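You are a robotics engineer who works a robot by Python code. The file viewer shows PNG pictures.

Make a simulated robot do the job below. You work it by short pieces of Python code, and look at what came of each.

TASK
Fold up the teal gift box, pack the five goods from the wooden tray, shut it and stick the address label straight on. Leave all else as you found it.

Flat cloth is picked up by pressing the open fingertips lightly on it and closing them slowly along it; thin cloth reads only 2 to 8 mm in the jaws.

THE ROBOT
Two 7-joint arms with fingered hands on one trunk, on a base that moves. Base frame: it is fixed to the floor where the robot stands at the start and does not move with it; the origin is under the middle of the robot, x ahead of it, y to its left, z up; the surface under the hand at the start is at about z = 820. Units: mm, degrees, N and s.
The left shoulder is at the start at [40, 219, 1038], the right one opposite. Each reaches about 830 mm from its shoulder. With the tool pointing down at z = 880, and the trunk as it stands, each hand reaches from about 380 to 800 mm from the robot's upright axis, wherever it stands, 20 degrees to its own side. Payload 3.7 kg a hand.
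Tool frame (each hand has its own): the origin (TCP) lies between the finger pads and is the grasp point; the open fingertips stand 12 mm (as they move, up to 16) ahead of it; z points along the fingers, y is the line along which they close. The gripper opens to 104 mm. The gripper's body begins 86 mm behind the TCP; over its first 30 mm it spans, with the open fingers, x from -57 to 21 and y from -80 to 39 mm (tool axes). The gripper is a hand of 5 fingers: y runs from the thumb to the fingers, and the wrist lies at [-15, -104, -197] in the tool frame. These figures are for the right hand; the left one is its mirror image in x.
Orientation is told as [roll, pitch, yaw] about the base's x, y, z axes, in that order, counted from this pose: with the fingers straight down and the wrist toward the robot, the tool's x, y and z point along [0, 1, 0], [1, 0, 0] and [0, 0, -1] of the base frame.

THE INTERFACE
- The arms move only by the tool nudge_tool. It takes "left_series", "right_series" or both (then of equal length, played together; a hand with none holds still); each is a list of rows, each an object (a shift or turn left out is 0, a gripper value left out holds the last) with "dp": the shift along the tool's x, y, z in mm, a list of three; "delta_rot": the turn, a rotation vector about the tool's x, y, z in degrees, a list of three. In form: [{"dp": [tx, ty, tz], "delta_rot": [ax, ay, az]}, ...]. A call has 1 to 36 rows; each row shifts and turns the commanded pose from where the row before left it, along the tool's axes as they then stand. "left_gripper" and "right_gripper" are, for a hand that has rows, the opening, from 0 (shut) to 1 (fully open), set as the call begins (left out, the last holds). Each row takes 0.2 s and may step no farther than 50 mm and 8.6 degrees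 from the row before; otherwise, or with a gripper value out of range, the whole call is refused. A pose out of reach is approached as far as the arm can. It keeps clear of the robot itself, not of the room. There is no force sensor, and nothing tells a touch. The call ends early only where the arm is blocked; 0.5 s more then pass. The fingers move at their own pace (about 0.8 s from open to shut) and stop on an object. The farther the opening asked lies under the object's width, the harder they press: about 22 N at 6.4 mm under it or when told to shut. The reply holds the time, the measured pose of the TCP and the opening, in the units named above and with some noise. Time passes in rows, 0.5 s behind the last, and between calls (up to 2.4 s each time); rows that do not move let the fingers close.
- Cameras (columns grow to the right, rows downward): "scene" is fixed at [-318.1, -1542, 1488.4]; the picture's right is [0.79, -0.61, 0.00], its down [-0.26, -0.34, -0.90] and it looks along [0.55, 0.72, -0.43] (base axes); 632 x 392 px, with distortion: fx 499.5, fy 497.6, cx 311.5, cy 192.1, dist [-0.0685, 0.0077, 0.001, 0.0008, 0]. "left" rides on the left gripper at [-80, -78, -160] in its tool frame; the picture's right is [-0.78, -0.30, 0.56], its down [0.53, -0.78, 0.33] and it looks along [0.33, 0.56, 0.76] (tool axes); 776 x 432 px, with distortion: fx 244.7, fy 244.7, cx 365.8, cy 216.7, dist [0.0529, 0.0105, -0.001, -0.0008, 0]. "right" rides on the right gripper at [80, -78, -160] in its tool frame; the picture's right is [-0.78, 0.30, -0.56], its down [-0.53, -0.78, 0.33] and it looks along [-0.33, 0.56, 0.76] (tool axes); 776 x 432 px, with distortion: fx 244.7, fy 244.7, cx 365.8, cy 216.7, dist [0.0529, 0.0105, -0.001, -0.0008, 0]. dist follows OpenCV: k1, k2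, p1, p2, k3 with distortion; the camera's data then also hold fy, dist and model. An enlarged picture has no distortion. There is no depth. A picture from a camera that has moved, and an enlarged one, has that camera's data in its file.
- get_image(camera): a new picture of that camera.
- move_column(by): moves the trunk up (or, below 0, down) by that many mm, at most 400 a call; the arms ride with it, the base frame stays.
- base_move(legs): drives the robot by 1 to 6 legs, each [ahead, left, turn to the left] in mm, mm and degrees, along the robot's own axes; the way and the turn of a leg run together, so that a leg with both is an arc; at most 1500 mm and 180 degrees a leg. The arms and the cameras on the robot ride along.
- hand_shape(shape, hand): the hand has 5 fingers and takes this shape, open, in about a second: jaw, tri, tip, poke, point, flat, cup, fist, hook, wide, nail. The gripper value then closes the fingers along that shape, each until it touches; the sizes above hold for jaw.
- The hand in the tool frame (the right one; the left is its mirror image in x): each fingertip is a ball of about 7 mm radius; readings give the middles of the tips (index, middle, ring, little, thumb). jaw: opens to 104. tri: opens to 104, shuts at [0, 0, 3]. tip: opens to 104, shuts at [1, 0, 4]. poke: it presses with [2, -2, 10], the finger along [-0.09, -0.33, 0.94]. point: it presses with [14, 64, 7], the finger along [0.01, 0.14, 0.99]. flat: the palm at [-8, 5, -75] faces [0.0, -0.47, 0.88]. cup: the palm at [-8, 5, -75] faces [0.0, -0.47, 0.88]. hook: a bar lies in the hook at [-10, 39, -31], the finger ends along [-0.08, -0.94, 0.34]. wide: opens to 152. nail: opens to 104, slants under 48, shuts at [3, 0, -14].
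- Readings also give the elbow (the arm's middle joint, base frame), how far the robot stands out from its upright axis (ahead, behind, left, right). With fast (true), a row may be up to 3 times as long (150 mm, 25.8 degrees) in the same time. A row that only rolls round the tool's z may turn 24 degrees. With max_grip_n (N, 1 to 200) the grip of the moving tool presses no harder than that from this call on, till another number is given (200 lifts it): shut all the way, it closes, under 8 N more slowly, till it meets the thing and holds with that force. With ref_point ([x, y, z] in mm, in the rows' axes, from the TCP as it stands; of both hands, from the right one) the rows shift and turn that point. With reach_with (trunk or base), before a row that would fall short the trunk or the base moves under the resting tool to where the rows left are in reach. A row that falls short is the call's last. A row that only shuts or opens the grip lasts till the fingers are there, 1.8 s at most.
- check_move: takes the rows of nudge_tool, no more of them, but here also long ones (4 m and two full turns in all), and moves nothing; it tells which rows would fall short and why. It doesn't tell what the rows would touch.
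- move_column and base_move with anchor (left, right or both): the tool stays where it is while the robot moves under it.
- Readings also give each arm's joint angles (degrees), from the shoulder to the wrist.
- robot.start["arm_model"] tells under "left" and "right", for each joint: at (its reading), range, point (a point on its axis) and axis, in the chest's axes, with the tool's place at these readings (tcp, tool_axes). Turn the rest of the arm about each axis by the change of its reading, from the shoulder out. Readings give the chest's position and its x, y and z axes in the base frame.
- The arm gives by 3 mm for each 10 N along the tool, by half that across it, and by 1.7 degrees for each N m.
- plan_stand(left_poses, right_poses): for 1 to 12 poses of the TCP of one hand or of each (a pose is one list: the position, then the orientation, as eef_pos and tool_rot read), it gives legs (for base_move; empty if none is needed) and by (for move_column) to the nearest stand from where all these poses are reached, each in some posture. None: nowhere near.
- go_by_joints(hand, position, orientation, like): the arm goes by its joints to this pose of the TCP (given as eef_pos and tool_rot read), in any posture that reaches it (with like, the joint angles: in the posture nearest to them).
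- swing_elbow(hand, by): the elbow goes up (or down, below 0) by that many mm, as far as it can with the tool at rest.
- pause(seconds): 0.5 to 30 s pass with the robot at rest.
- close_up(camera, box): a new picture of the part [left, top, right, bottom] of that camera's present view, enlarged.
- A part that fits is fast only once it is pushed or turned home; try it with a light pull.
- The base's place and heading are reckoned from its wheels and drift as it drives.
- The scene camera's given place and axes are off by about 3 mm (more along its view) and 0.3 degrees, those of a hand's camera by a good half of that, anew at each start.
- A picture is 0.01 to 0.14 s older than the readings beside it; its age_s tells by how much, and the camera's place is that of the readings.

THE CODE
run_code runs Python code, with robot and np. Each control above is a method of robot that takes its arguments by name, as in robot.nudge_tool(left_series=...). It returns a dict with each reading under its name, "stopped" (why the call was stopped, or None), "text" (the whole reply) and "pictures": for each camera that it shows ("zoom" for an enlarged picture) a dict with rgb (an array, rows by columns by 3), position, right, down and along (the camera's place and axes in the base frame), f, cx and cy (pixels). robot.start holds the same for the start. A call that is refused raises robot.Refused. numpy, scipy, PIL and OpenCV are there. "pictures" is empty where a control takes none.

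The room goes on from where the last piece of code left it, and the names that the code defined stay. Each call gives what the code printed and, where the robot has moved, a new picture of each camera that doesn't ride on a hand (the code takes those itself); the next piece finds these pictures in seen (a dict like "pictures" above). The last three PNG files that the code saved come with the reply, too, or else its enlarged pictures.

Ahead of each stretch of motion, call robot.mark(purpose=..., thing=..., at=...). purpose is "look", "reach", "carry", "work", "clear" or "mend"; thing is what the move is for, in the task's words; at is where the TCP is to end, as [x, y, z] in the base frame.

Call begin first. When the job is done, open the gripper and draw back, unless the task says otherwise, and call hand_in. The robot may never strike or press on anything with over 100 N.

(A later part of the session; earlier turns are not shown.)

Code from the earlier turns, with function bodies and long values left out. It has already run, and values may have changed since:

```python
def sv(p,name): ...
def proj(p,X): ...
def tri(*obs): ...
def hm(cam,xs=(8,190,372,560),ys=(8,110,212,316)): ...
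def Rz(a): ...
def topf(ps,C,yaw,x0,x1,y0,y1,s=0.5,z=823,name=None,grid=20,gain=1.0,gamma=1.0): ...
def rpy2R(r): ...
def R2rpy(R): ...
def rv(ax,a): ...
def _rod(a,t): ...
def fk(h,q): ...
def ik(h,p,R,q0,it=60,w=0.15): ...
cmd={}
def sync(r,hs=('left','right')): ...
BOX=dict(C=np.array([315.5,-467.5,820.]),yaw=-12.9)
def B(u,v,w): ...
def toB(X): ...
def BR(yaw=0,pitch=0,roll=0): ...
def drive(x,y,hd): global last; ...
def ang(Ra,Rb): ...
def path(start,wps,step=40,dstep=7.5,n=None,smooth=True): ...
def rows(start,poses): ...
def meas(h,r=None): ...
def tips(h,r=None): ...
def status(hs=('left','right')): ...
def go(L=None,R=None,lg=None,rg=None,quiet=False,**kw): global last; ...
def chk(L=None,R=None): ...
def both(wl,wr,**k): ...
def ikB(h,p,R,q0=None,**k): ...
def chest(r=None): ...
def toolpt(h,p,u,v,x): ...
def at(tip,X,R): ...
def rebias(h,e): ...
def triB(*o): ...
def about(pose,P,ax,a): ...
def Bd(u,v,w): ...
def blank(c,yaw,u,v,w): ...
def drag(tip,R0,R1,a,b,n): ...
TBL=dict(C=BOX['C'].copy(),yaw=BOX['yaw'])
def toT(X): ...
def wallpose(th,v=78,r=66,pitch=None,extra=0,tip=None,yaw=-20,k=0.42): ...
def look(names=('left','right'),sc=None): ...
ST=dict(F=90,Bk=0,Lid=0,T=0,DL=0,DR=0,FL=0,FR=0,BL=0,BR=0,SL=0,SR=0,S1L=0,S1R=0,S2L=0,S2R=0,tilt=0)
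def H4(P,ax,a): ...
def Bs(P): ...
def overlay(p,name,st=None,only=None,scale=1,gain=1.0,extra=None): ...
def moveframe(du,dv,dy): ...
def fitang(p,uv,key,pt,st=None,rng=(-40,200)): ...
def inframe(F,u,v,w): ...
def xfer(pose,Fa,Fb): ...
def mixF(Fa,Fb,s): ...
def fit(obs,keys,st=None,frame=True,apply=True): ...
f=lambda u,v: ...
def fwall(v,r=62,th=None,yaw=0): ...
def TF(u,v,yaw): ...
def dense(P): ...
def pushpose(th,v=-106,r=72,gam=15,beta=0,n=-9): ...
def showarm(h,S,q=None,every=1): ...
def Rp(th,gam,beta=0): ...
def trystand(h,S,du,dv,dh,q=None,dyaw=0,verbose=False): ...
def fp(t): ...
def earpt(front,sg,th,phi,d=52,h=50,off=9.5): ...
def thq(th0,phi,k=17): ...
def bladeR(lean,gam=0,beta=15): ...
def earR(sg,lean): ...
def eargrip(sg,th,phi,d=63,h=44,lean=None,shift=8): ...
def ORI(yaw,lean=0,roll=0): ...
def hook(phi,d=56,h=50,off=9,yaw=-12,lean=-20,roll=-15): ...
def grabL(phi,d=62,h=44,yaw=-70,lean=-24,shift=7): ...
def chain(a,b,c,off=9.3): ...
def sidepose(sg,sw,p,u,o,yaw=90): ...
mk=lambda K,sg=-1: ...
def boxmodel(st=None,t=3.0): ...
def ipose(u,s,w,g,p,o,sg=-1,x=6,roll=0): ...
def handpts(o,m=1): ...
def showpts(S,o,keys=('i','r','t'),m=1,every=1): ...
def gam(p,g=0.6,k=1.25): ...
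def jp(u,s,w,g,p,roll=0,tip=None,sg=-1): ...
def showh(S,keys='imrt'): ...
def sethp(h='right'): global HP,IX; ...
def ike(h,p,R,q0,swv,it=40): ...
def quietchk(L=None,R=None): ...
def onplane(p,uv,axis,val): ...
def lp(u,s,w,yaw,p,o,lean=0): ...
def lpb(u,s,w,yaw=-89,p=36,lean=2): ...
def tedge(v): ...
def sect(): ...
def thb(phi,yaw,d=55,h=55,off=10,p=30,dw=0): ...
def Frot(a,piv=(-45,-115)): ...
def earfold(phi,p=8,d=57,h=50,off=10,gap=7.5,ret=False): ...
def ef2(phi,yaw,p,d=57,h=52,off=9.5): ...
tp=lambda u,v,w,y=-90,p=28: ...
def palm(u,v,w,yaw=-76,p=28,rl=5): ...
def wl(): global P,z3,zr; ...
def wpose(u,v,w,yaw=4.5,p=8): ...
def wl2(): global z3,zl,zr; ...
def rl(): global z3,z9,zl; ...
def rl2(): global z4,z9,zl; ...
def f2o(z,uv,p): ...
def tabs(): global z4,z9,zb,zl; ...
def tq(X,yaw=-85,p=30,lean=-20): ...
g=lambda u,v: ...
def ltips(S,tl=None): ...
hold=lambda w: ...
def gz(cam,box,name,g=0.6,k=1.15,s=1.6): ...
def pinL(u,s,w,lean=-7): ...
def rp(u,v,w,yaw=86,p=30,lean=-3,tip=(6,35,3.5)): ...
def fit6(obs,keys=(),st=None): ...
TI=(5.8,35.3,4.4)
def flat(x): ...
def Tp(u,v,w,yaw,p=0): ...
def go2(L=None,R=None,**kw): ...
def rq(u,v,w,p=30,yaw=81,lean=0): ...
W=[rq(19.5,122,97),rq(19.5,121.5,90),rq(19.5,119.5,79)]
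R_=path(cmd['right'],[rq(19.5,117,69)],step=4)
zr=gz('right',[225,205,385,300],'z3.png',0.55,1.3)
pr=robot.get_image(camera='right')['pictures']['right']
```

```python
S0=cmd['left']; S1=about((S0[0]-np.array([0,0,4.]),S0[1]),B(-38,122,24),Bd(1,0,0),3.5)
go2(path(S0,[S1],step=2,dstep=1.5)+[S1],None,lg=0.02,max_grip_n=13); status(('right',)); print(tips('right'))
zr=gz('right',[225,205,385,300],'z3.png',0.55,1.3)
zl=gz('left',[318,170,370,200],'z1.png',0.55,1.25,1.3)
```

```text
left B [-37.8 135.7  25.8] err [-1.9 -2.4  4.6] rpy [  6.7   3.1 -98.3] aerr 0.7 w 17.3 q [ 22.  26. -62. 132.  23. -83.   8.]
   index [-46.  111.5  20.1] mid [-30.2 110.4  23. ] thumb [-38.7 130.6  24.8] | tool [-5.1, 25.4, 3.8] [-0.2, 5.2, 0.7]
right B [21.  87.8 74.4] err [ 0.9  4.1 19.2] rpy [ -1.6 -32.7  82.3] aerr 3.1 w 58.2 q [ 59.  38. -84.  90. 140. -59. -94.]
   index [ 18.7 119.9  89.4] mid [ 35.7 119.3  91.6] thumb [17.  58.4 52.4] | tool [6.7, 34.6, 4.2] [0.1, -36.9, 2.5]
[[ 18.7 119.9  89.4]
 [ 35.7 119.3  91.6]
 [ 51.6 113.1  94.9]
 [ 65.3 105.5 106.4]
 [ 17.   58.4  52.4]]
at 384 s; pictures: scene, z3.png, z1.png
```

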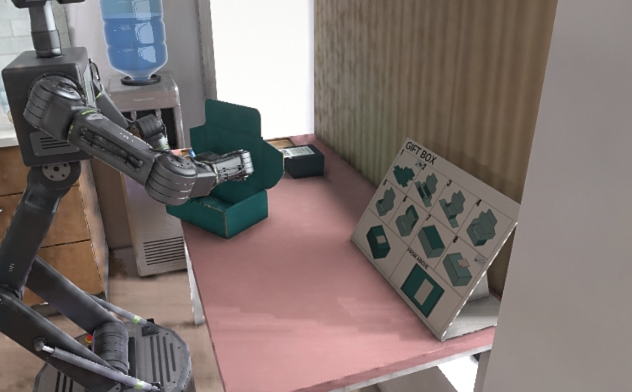

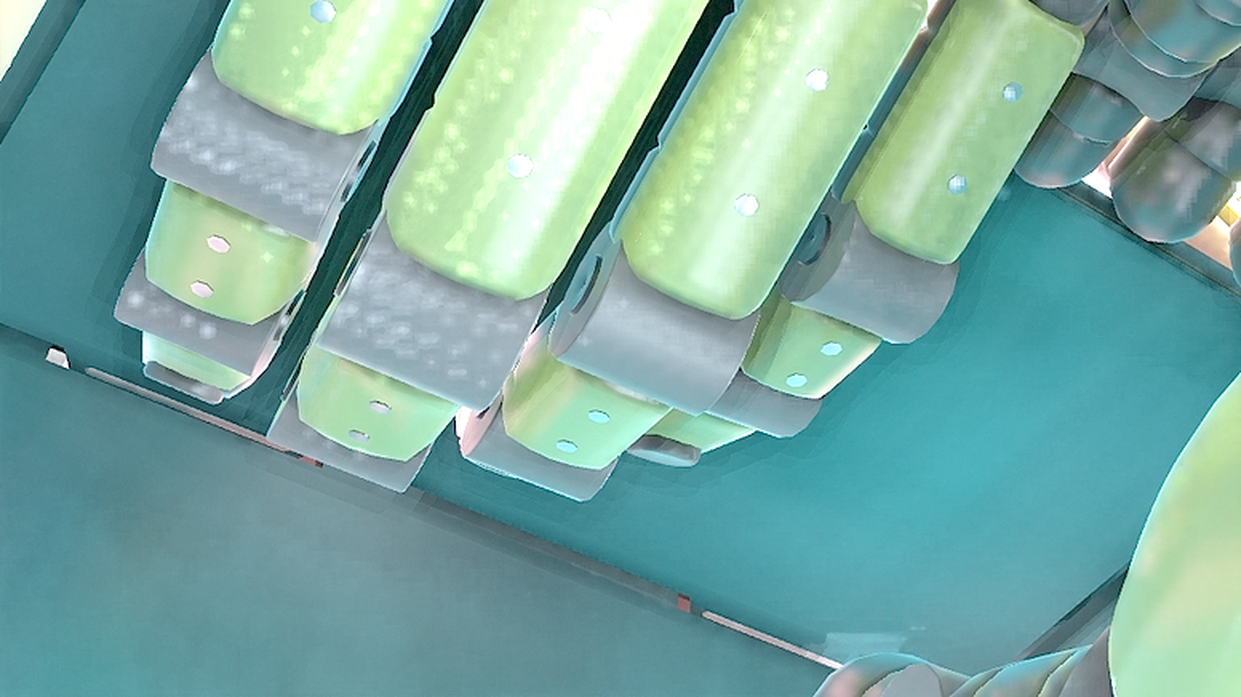

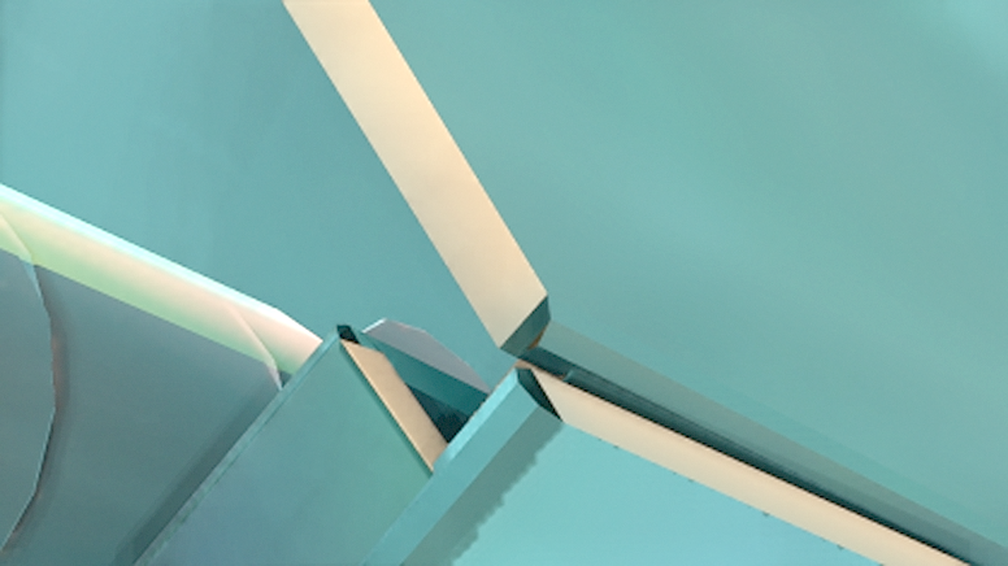

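```python
pr=robot.get_image(camera='right')['pictures']['right']
Z=[]
for nm,uv in (('z1.png',(70,360)),('z3.png',(695,607))):
    c=f2o(zr,(uv[0]/1.6,uv[1]/1.6),pr); Z.append(gz('right',[int(c[0])-8,int(c[1])-4,int(c[0])+8,int(c[1])+5],nm,0.5,1.3,1.4))
s=1.3
for nm,uv in [('strip top H2',(341,341)),('strip bot H2',(377,350)),('strip top H1',(433,472))]:
    print(nm,onplane(zl,(uv[0]/s,uv[1]/s),0,-76).round(1))
z=gz('right',[235,135,275,160],'z2.png',0.5,1.3,1.4)
```

```text
strip top H2 [-76.  117.3  86.6]
strip bot H2 [-76.  116.9  84.8]
strip top H1 [-76.  123.1  85.6]
at 384 s; pictures: z1.png, z3.png, z2.png
```

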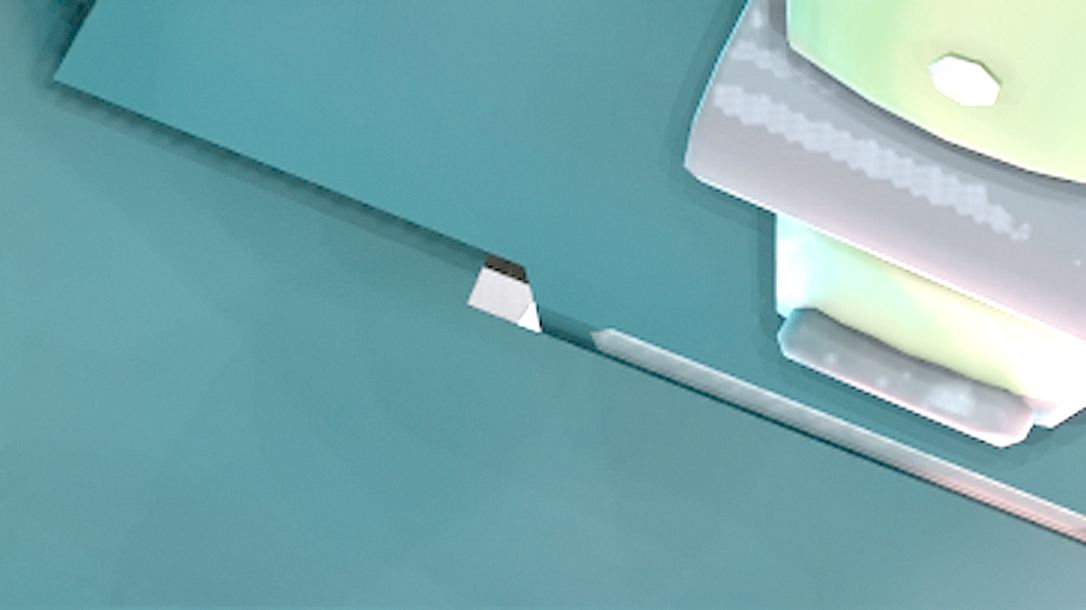

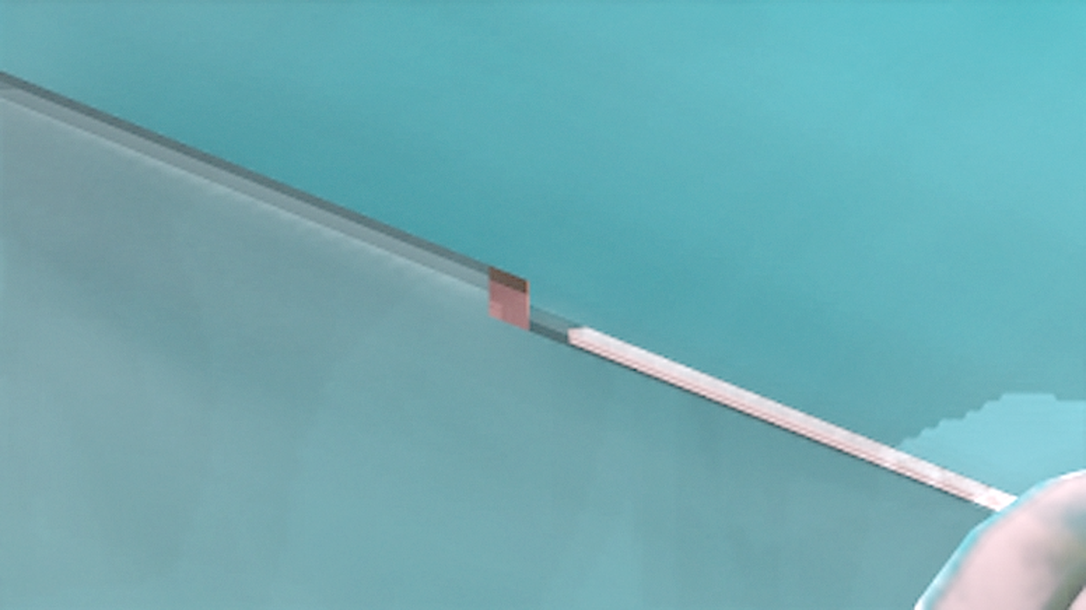

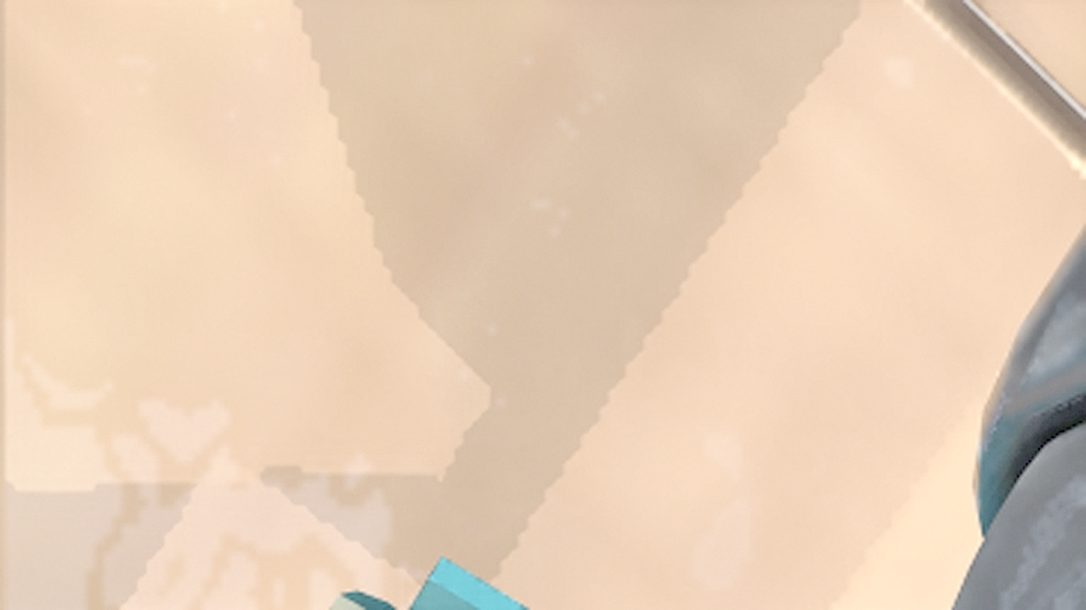

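```python
pl=robot.get_image(camera='left')['pictures']['left']; print(toB(pl['position']),toB(pr['position']))
for nm,u_ in (('z1.png',42),):
    c=proj(pl,B(u_,-117,3)); print(c); z=gz('left',[int(c[0])-16,int(c[1])-9,int(c[0])+16,int(c[1])+9],nm,0.45,1.5,1.4)
sv(pl,'left.png')
```

```text
[-125.3  218.4  179.1] [-82.6 -50.3 166.6]
[272.4 163. ]
at 384 s; pictures: z1.png, left.png
```

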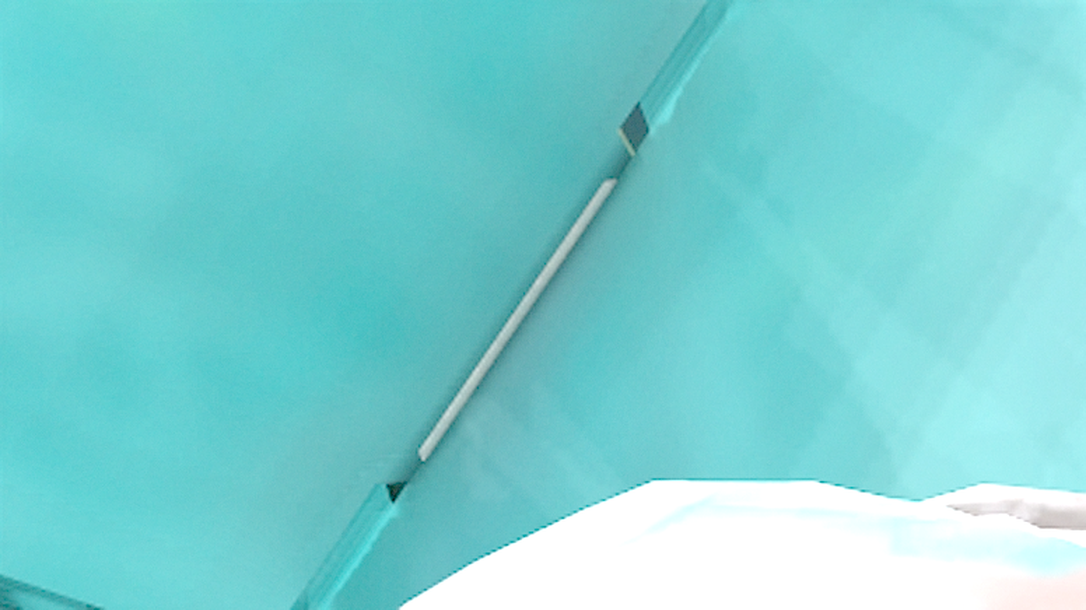

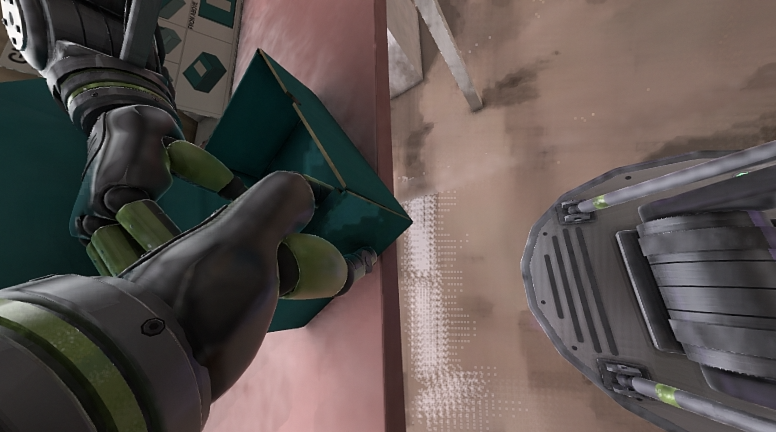

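```python
S0=cmd['left']; S1=about((S0[0]+np.array([0,0,3.]),S0[1]),B(-38,122,24),Bd(1,0,0),-3)
go2(path(S0,[S1],step=2,dstep=2)+[S1]*2,None,lg=0.02,max_grip_n=2); status(('right',))
pr=robot.get_image(camera='right')['pictures']['right']
Z2=[]
for nm,uv in (('z1.png',(70,360)),('z3.png',(695,607))):
    c=f2o(zr,(uv[0]/1.6,uv[1]/1.6),pr); Z2.append(gz('right',[int(c[0])-8,int(c[1])-4,int(c[0])+8,int(c[1])+5],nm,0.5,1.3,1.4))
zl=gz('left',[318,170,370,200],'z2.png',0.55,1.25,1.3)
```

```text
left B [-37.3 137.3  26.4] err [-1.3 -0.8  3.1] rpy [  6.7   0.7 -98.3] aerr 0.2 w 18.9 q [ 20.  27. -61. 133.  22. -79.   8.]
   index [-47.8 108.1  21.3] mid [-29.3 111.2  23.1] thumb [-37.  137.4  24.2] | tool [-6.7, 30.4, 4.0] [0.0, -0.1, 2.2]
right B [21.3 88.6 73.2] err [ 1.2  4.8 18. ] rpy [ -1.6 -32.8  82.4] aerr 3.2 w 57.9 q [ 59.  38. -84.  90. 140. -59. -94.]
   index [ 19.7 119.8  88.6] mid [ 35.8 120.   90.5] thumb [17.3 59.2 51.1] | tool [5.8, 34.2, 3.6] [0.1, -36.9, 2.5]
at 388 s; pictures: scene, z1.png, z3.png, z2.png
```

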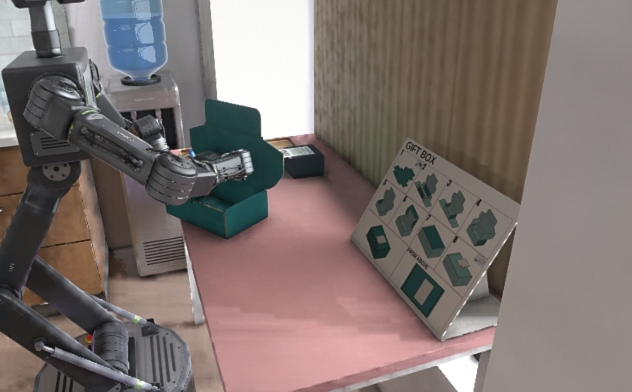

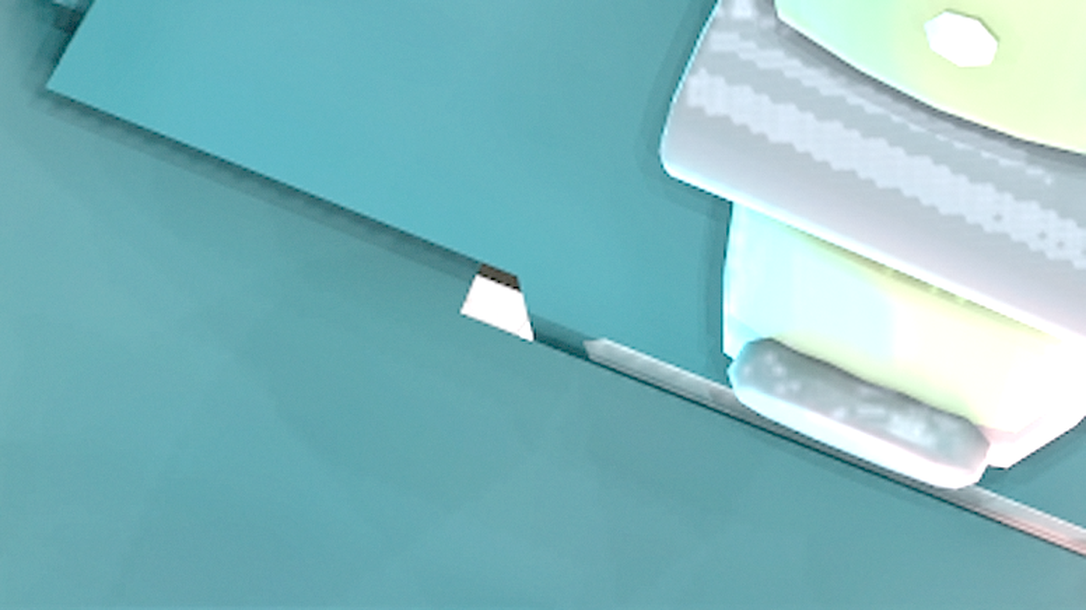

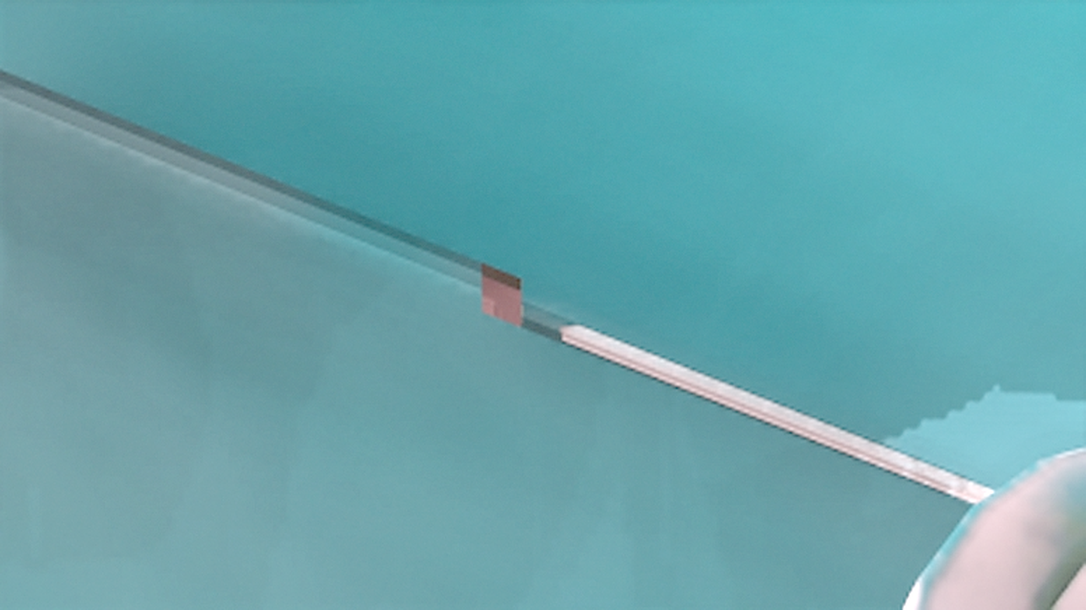

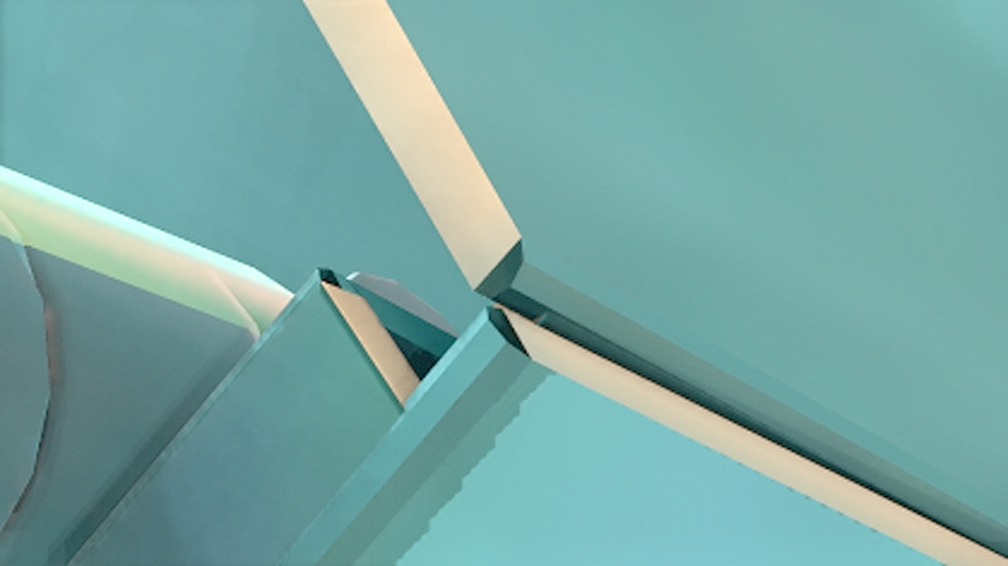

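```python
R_=path(cmd['right'],[rq(19.5,121,92),rq(20,117,106)],step=12)
robot.mark(purpose='clear',thing='left side wall of the gift box',at=list(map(float,R_[-1][0])))
go2(None,R_); status(('left',))
pr=robot.get_image(camera='right')['pictures']['right']
Z3=[]
for nm,u_ in (('z1.png',-58),('z3.png',26)):
    c=proj(pr,B(u_,118,3)); Z3.append(gz('right',[int(c[0])-8,int(c[1])-4,int(c[0])+8,int(c[1])+5],nm,0.5,1.3,1.4))
zl=gz('left',[318,170,370,200],'z2.png',0.55,1.25,1.3)
```

```text
right B [21.6 84.9 92. ] err [ 1.   1.2 -0.2] rpy [ -0.3 -29.8  81. ] aerr 0.4 w 57.0 q [ 64.  39. -86.  94. 138. -57. -88.]
   index [ 20.9 117.2 106.1] mid [ 37.2 114.6 106.1] thumb [16.7 54.6 71.5] | tool [5.8, 34.6, 3.5] [0.1, -36.9, 2.5]
left B [-37.  136.5  24.4] err [-1.  -1.6  1.1] rpy [  6.6   0.8 -98.3] aerr 0.3 w 23.8 q [ 20.  27. -62. 133.  22. -79.   8.]
   index [-47.1 106.2  19.3] mid [-29.3 111.4  21.3] thumb [-35.5 143.   22.5] | tool [-6.2, 31.5, 4.0] [0.3, -6.6, 2.0]
at 393 s; pictures: scene, z1.png, z3.png, z2.png
```

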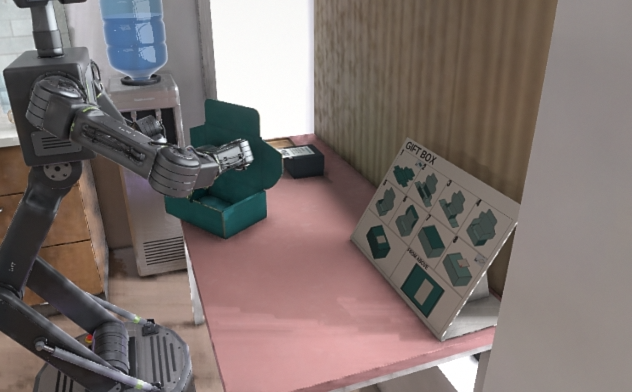

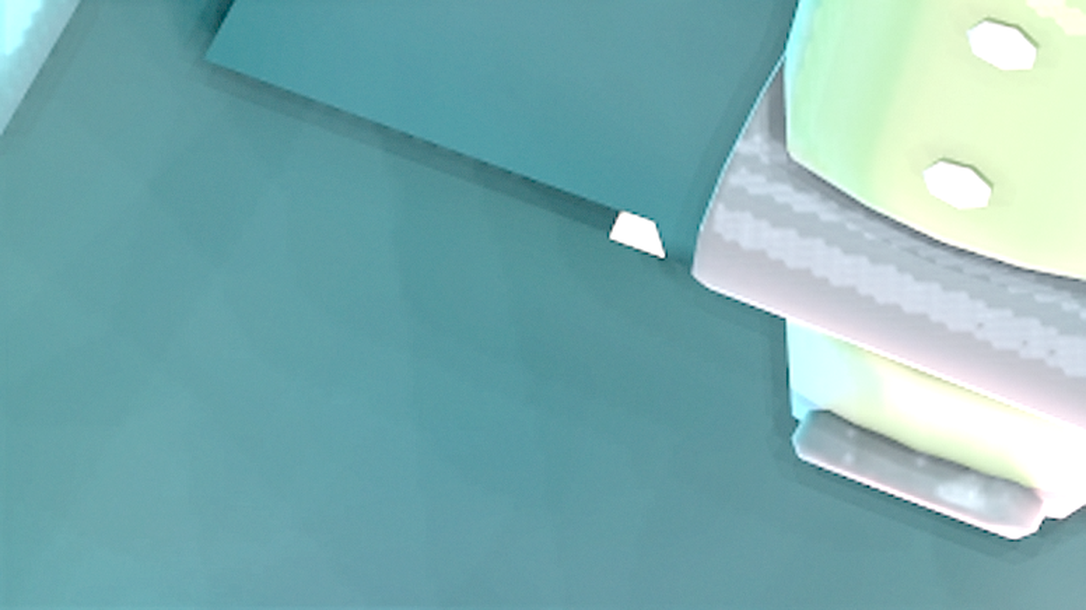

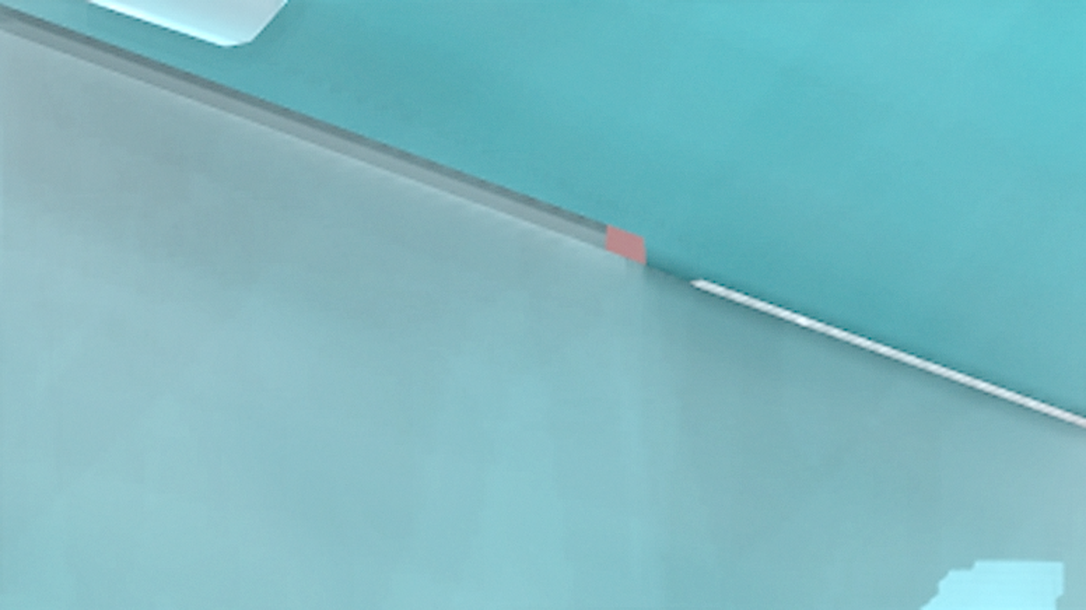

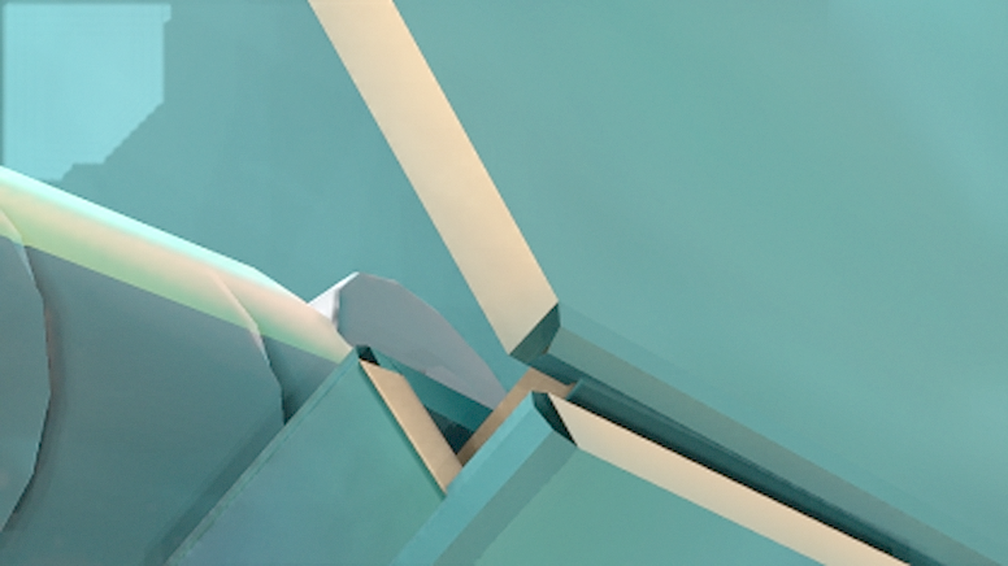

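```python
ST.update(S1L=80,S2L=100)
park=Tp(50,-80,140,75,30)
Ra=path(cmd['right'],[(B(12,55,128),BR(76,-30)),(B(-20,-30,142),BR(62,-30))],step=35)
Rb=path(Ra[-1],[park],step=30)
showpts(Ra+Rb,0.54,keys=('i','l','t','palmL'))
print(quietchk(None,Ra+Rb))
robot.mark(purpose='clear',thing='gift box',at=list(map(float,park[0])))
go2([cmd['left']]*len(Ra),Ra,lg=0.02,max_grip_n=14)
P=look(); overlay(P['left'],'left.png',scale=1.6,gain=1.5,only=['SL','F','Bk','SR']); overlay(P['right'],'right.png',scale=1.6,gain=1.5,only=['SL','F','Bk','SR'])
```

```text
0 ('i', [16, 96, 137]) ('l', [62, 77, 154]) ('t', [8, 34, 102]) ('palmL', [56, 28, 206])
1 ('i', [10, 70, 148]) ('l', [54, 47, 165]) ('t', [-3, 9, 113]) ('palmL', [44, -1, 217])
2 ('i', [1, 38, 154]) ('l', [43, 12, 171]) ('t', [-17, -21, 119]) ('palmL', [29, -35, 223])
3 ('i', [-10, 1, 157]) ('l', [29, -29, 173]) ('t', [-34, -56, 121]) ('palmL', [11, -75, 226])
4 ('i', [-21, -20, 156]) ('l', [17, -53, 173]) ('t', [-48, -76, 121]) ('palmL', [-5, -97, 225])
5 ('i', [-31, -41, 156]) ('l', [4, -77, 172]) ('t', [-62, -95, 121]) ('palmL', [-21, -119, 225])
6 ('i', [-42, -63, 155]) ('l', [-9, -101, 172]) ('t', [-77, -114, 120]) ('palmL', [-37, -141, 224])
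7 ('i', [-52, -85, 155]) ('l', [-23, -124, 171]) ('t', [-91, -133, 120]) ('palmL', [-53, -163, 224])
8 ('i', [-63, -106, 155]) ('l', [-36, -148, 171]) ('t', [-105, -152, 119]) ('palmL', [-69, -185, 224])
every row is in reach
left B [-37.6 138.   22.9] err [-1.6 -0.1 -0.4] rpy [  6.6   0.8 -98.3] aerr 0.3 w 16.1 q [ 20.  28. -61. 133.  22. -79.   8.]
   index [-46.9 112.6  19. ] mid [-29.9 113.2  21.5] thumb [-39.9 132.9  22.2] | tool [-5.9, 26.5, 2.9] [-1.6, 5.4, 0.4]
right B [-20.9 -29.1 142.3] err [-0.9  0.9  0.3] rpy [ -0.1 -30.   62. ] aerr 0.1 w 57.0 q [ 64.  63. -80. 104. 144. -53. -86.]
   index [-11.2   1.6 156.6] mid [  3.5  -6.2 156.4] thumb [-35.4 -56.2 121.7] | tool [5.8, 34.6, 3.5] [0.1, -36.9, 2.5]
at 397 s; pictures: scene, left.png, right.png
```

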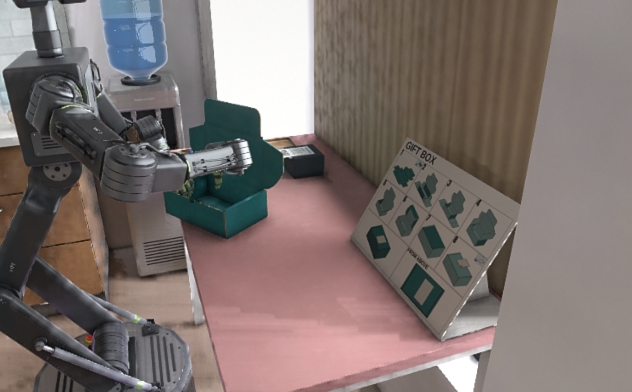

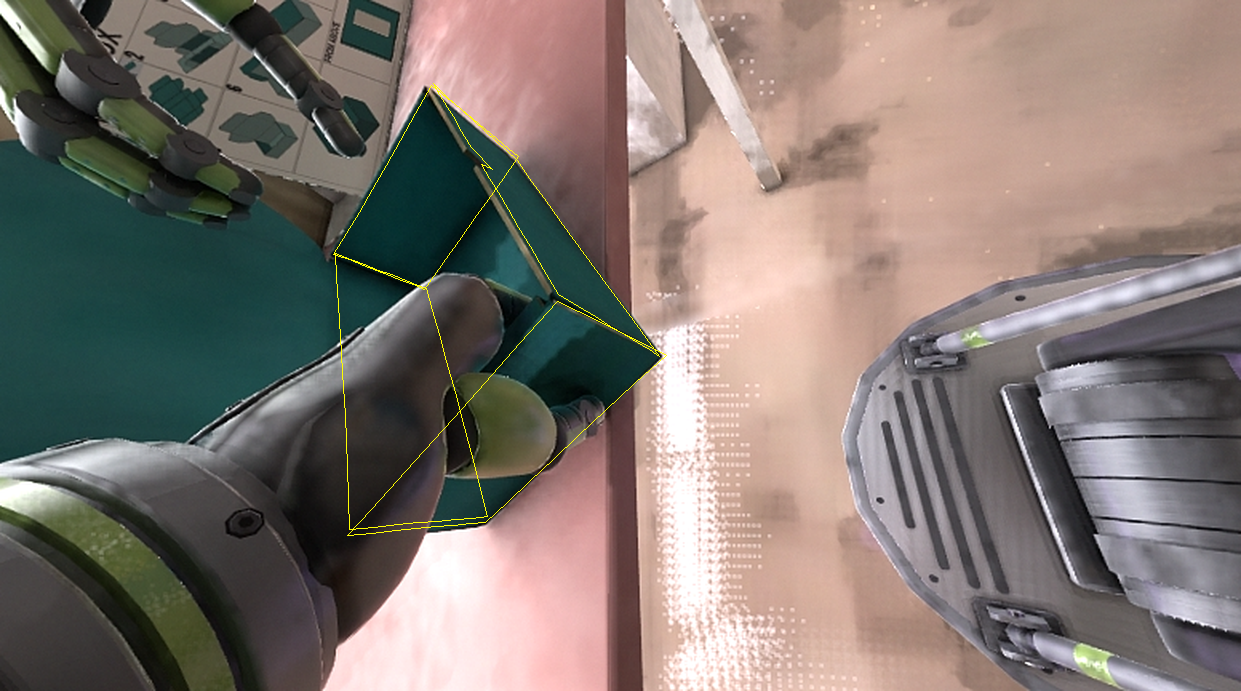

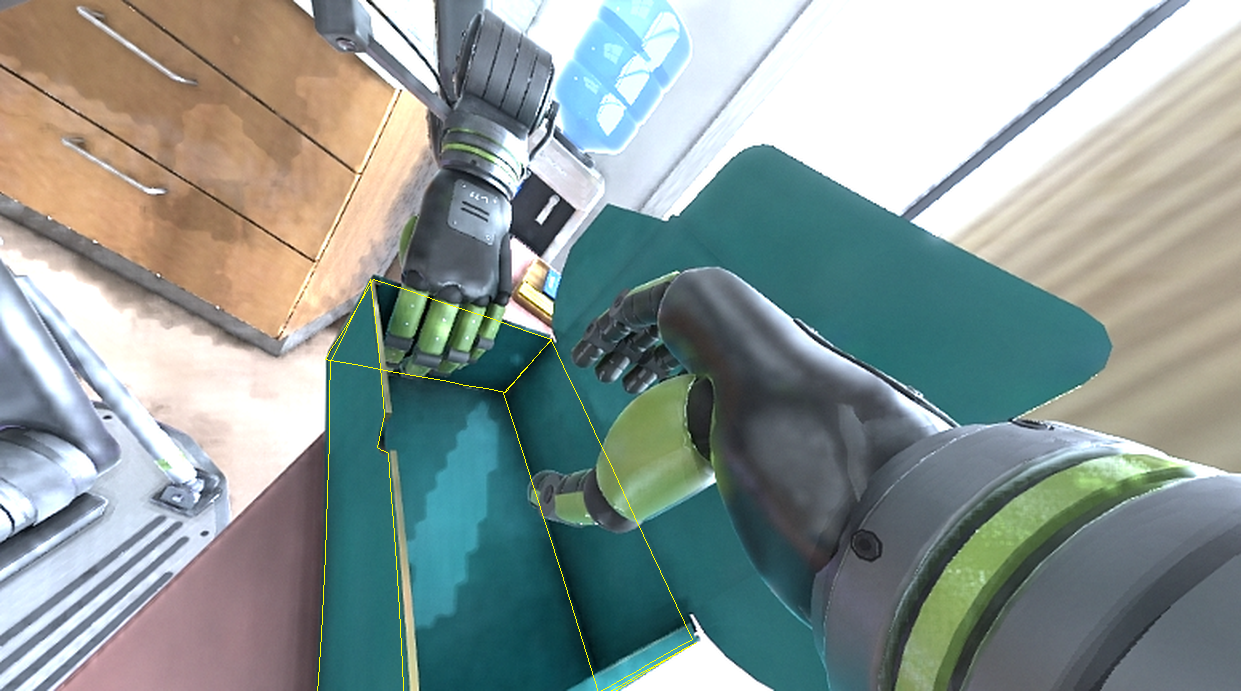

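```python
F0=dict(C=BOX['C'].copy(),yaw=BOX['yaw']); F1=TF(80,170,-2)
S0=cmd['left']
N=12
ss=[0.5-0.5*np.cos(np.pi*(i+1)/N) for i in range(N)]
L=[xfer((S0[0]+[0,0,0.5],S0[1]),F0,mixF(F0,F1,s)) for s in ss]
print(quietchk(L,Rb+[Rb[-1]]*(N-len(Rb))))
robot.mark(purpose='carry',thing='gift box',at=list(map(float,L[-1][0])))
go2(L,Rb)
BOX.update(C=F1['C'].copy(),yaw=F1['yaw'])
P=look(); overlay(P['left'],'left.png',scale=1.6,gain=1.5,only=['SL','F','Bk','SR','Lid','DL','DR','T']); overlay(P['right'],'right.png',scale=1.6,gain=1.5,only=['SL','F','Bk','SR','Lid','DL','DR','T'])
```

```text
every row is in reach
left B [125.9 195.8  25. ] err [-0.2 -0.3  1.2] rpy [   6.6    0.7 -132.9] aerr 0.2 w 16.0 q [ 37.  49. -54. 110.  83. -66. -58.]
   index [103.9 180.2  21.1] mid [119.9 172.1  23.4] thumb [121.1 192.9  24.4] | tool [-5.9, 26.5, 2.9] [-1.6, 5.4, 0.4]
right B [ -82.  -130.3  139.1] err [ 0.7  2.1 -0.9] rpy [ -0.  -30.1  42.3] aerr 0.1 w 57.0 q [ 54.  82. -74. 104. 155. -49. -95.]
   index [ -62.4 -104.7  153.4] mid [ -51.3 -117.   153.3] thumb [-104.7 -150.9  118.4] | tool [5.8, 34.6, 3.5] [0.1, -36.9, 2.5]
at 400 s; pictures: scene, left.png, right.png
```

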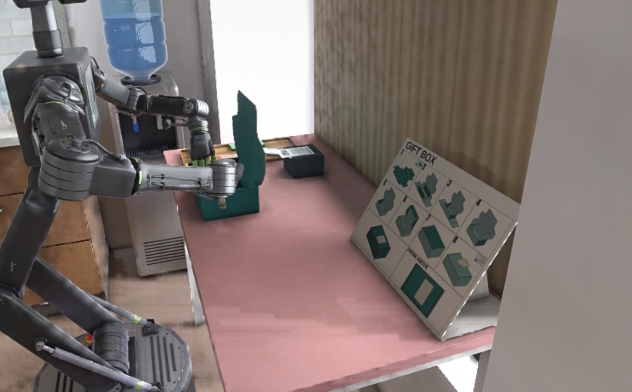

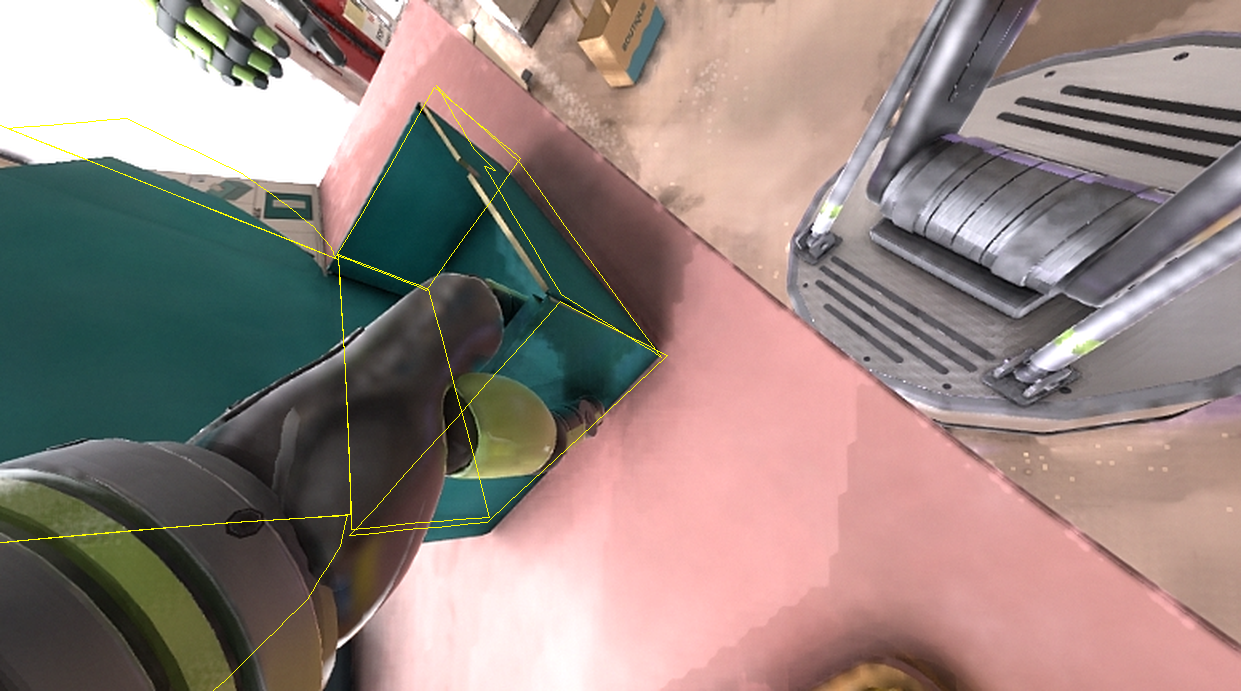

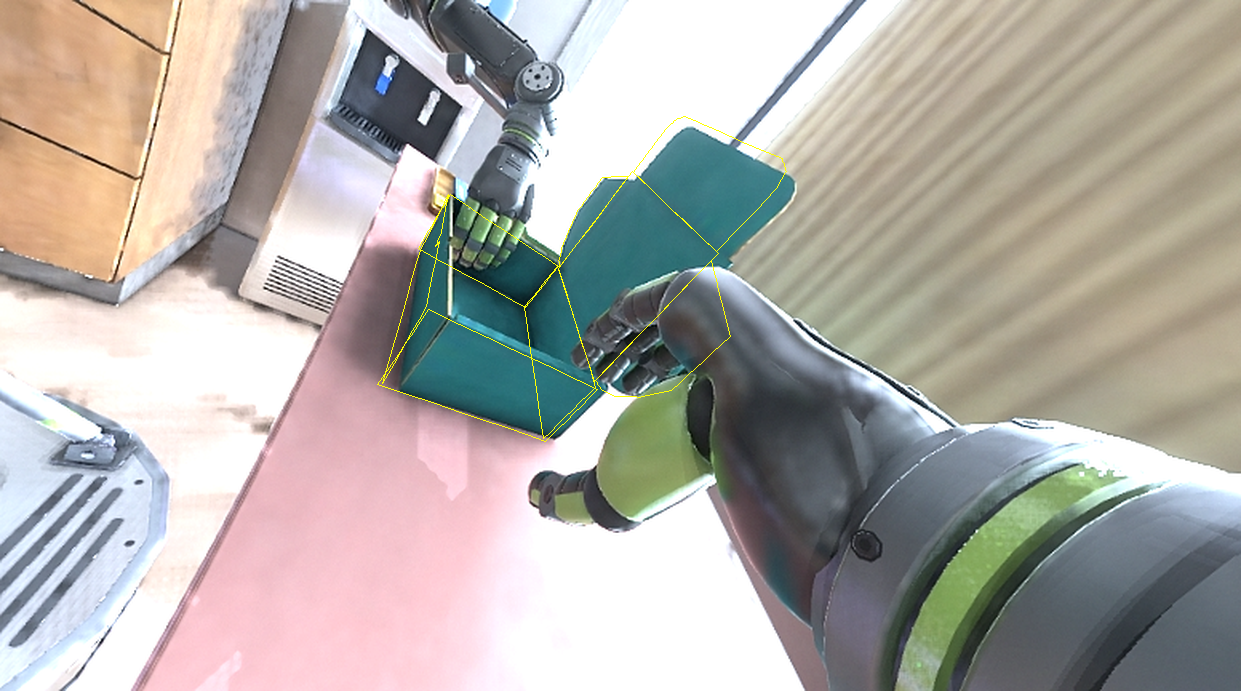

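```python
p0_,R0_=cmd['left']; t0=toT(p0_); print(t0)
La=[cmd['left']]*2
Hv=Tp(10,540,150,-5)
Lb=path(cmd['left'],[(p0_+[0,0,60],R0_),Tp(t0[0]-4,t0[1]+12,125,-90),Tp(20,440,155,-45),Hv],step=42,dstep=8)
print(len(Lb),quietchk(Lb,None))
robot.mark(purpose='clear',thing='gift box',at=list(map(float,Lb[2][0])))
go2(La+Lb[:3],None,lg=0.42,max_grip_n=200,quiet=True)
robot.mark(purpose='reach',thing='goods in the wooden tray',at=list(map(float,Hv[0])))
go2(Lb[3:],None,lg=1.0)
P=look(); PA=P['left']; 
I=topf([PA],TBL['C'],TBL['yaw'],-80,480,360,700,s=0.5,z=848,name='top.png',grid=50,gain=1.1,gamma=0.8)
```

```text
[ 48.9 309.2  23.8]
14 every row is in reach
left B [-83.8 366.  150.6] err [-0.9 -1.4  0.6] rpy [ 0.2 -0.1 -3.1] aerr 0.2 w 95.7 q [ 33. 109. -53. 138.  56. -37.  51.]
   index [-26.6 357.8 147.2] mid [-24.3 374.3 146.2] thumb [-142.8  369.2  149.6] | tool [-5.1, 57.5, 3.5] [0.0, -59.1, 0.9]
at 406 s; pictures: scene, left.png, right.png, top.png
```

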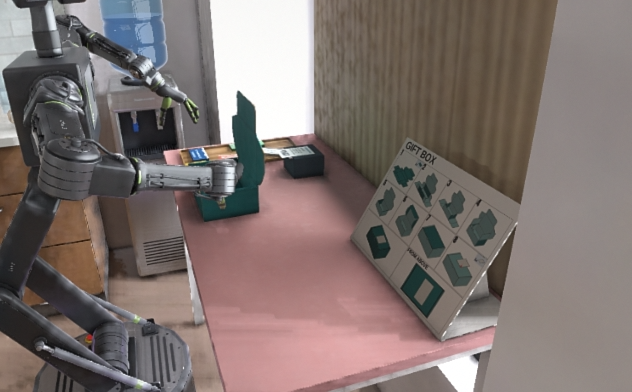

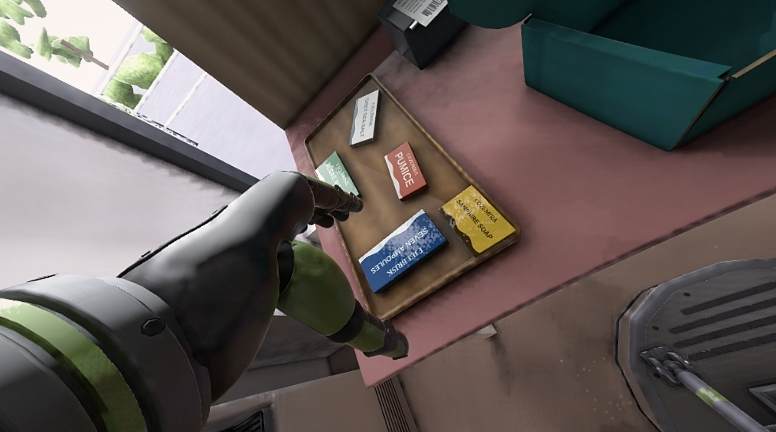

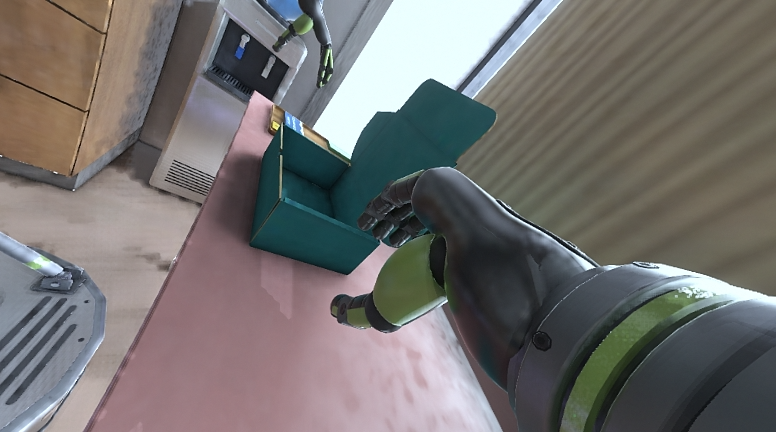

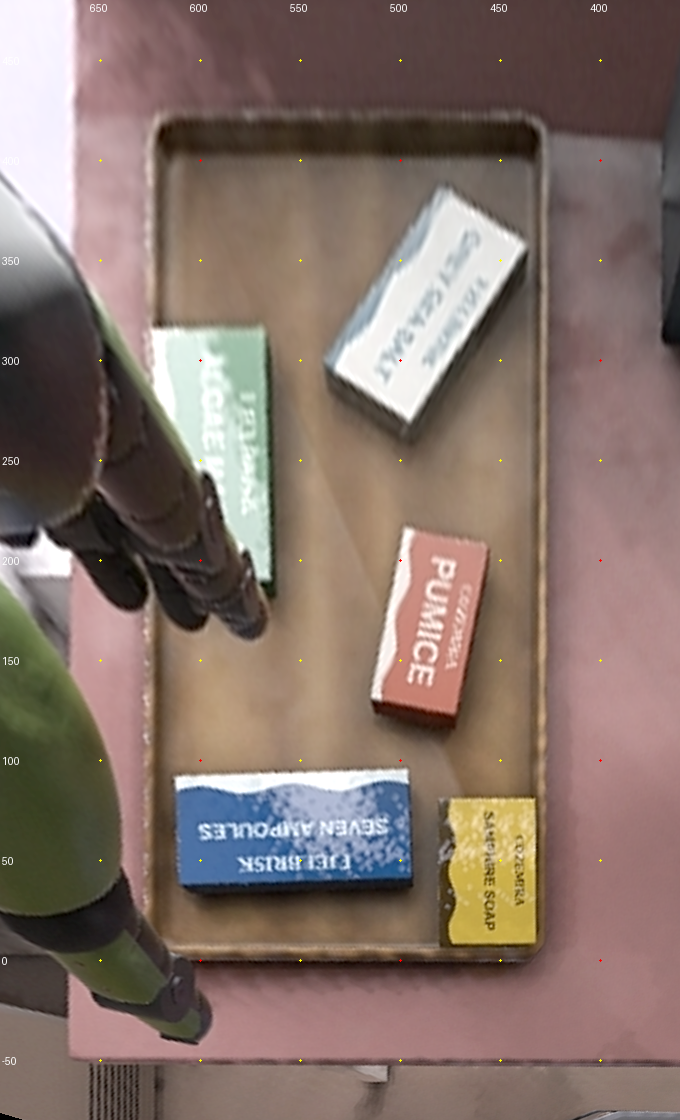

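```python
ZA=gz('left',[345,170,535,300],'z1.png',0.75,1.15,1.8)
ZB=gz('left',[300,80,450,205],'z2.png',0.75,1.15,1.8)
ZC=gz('left',[500,0,776,160],'z3.png',0.6,1.3,1.8)
```

```text
at 410 s; pictures: z1.png, z2.png, z3.png
```

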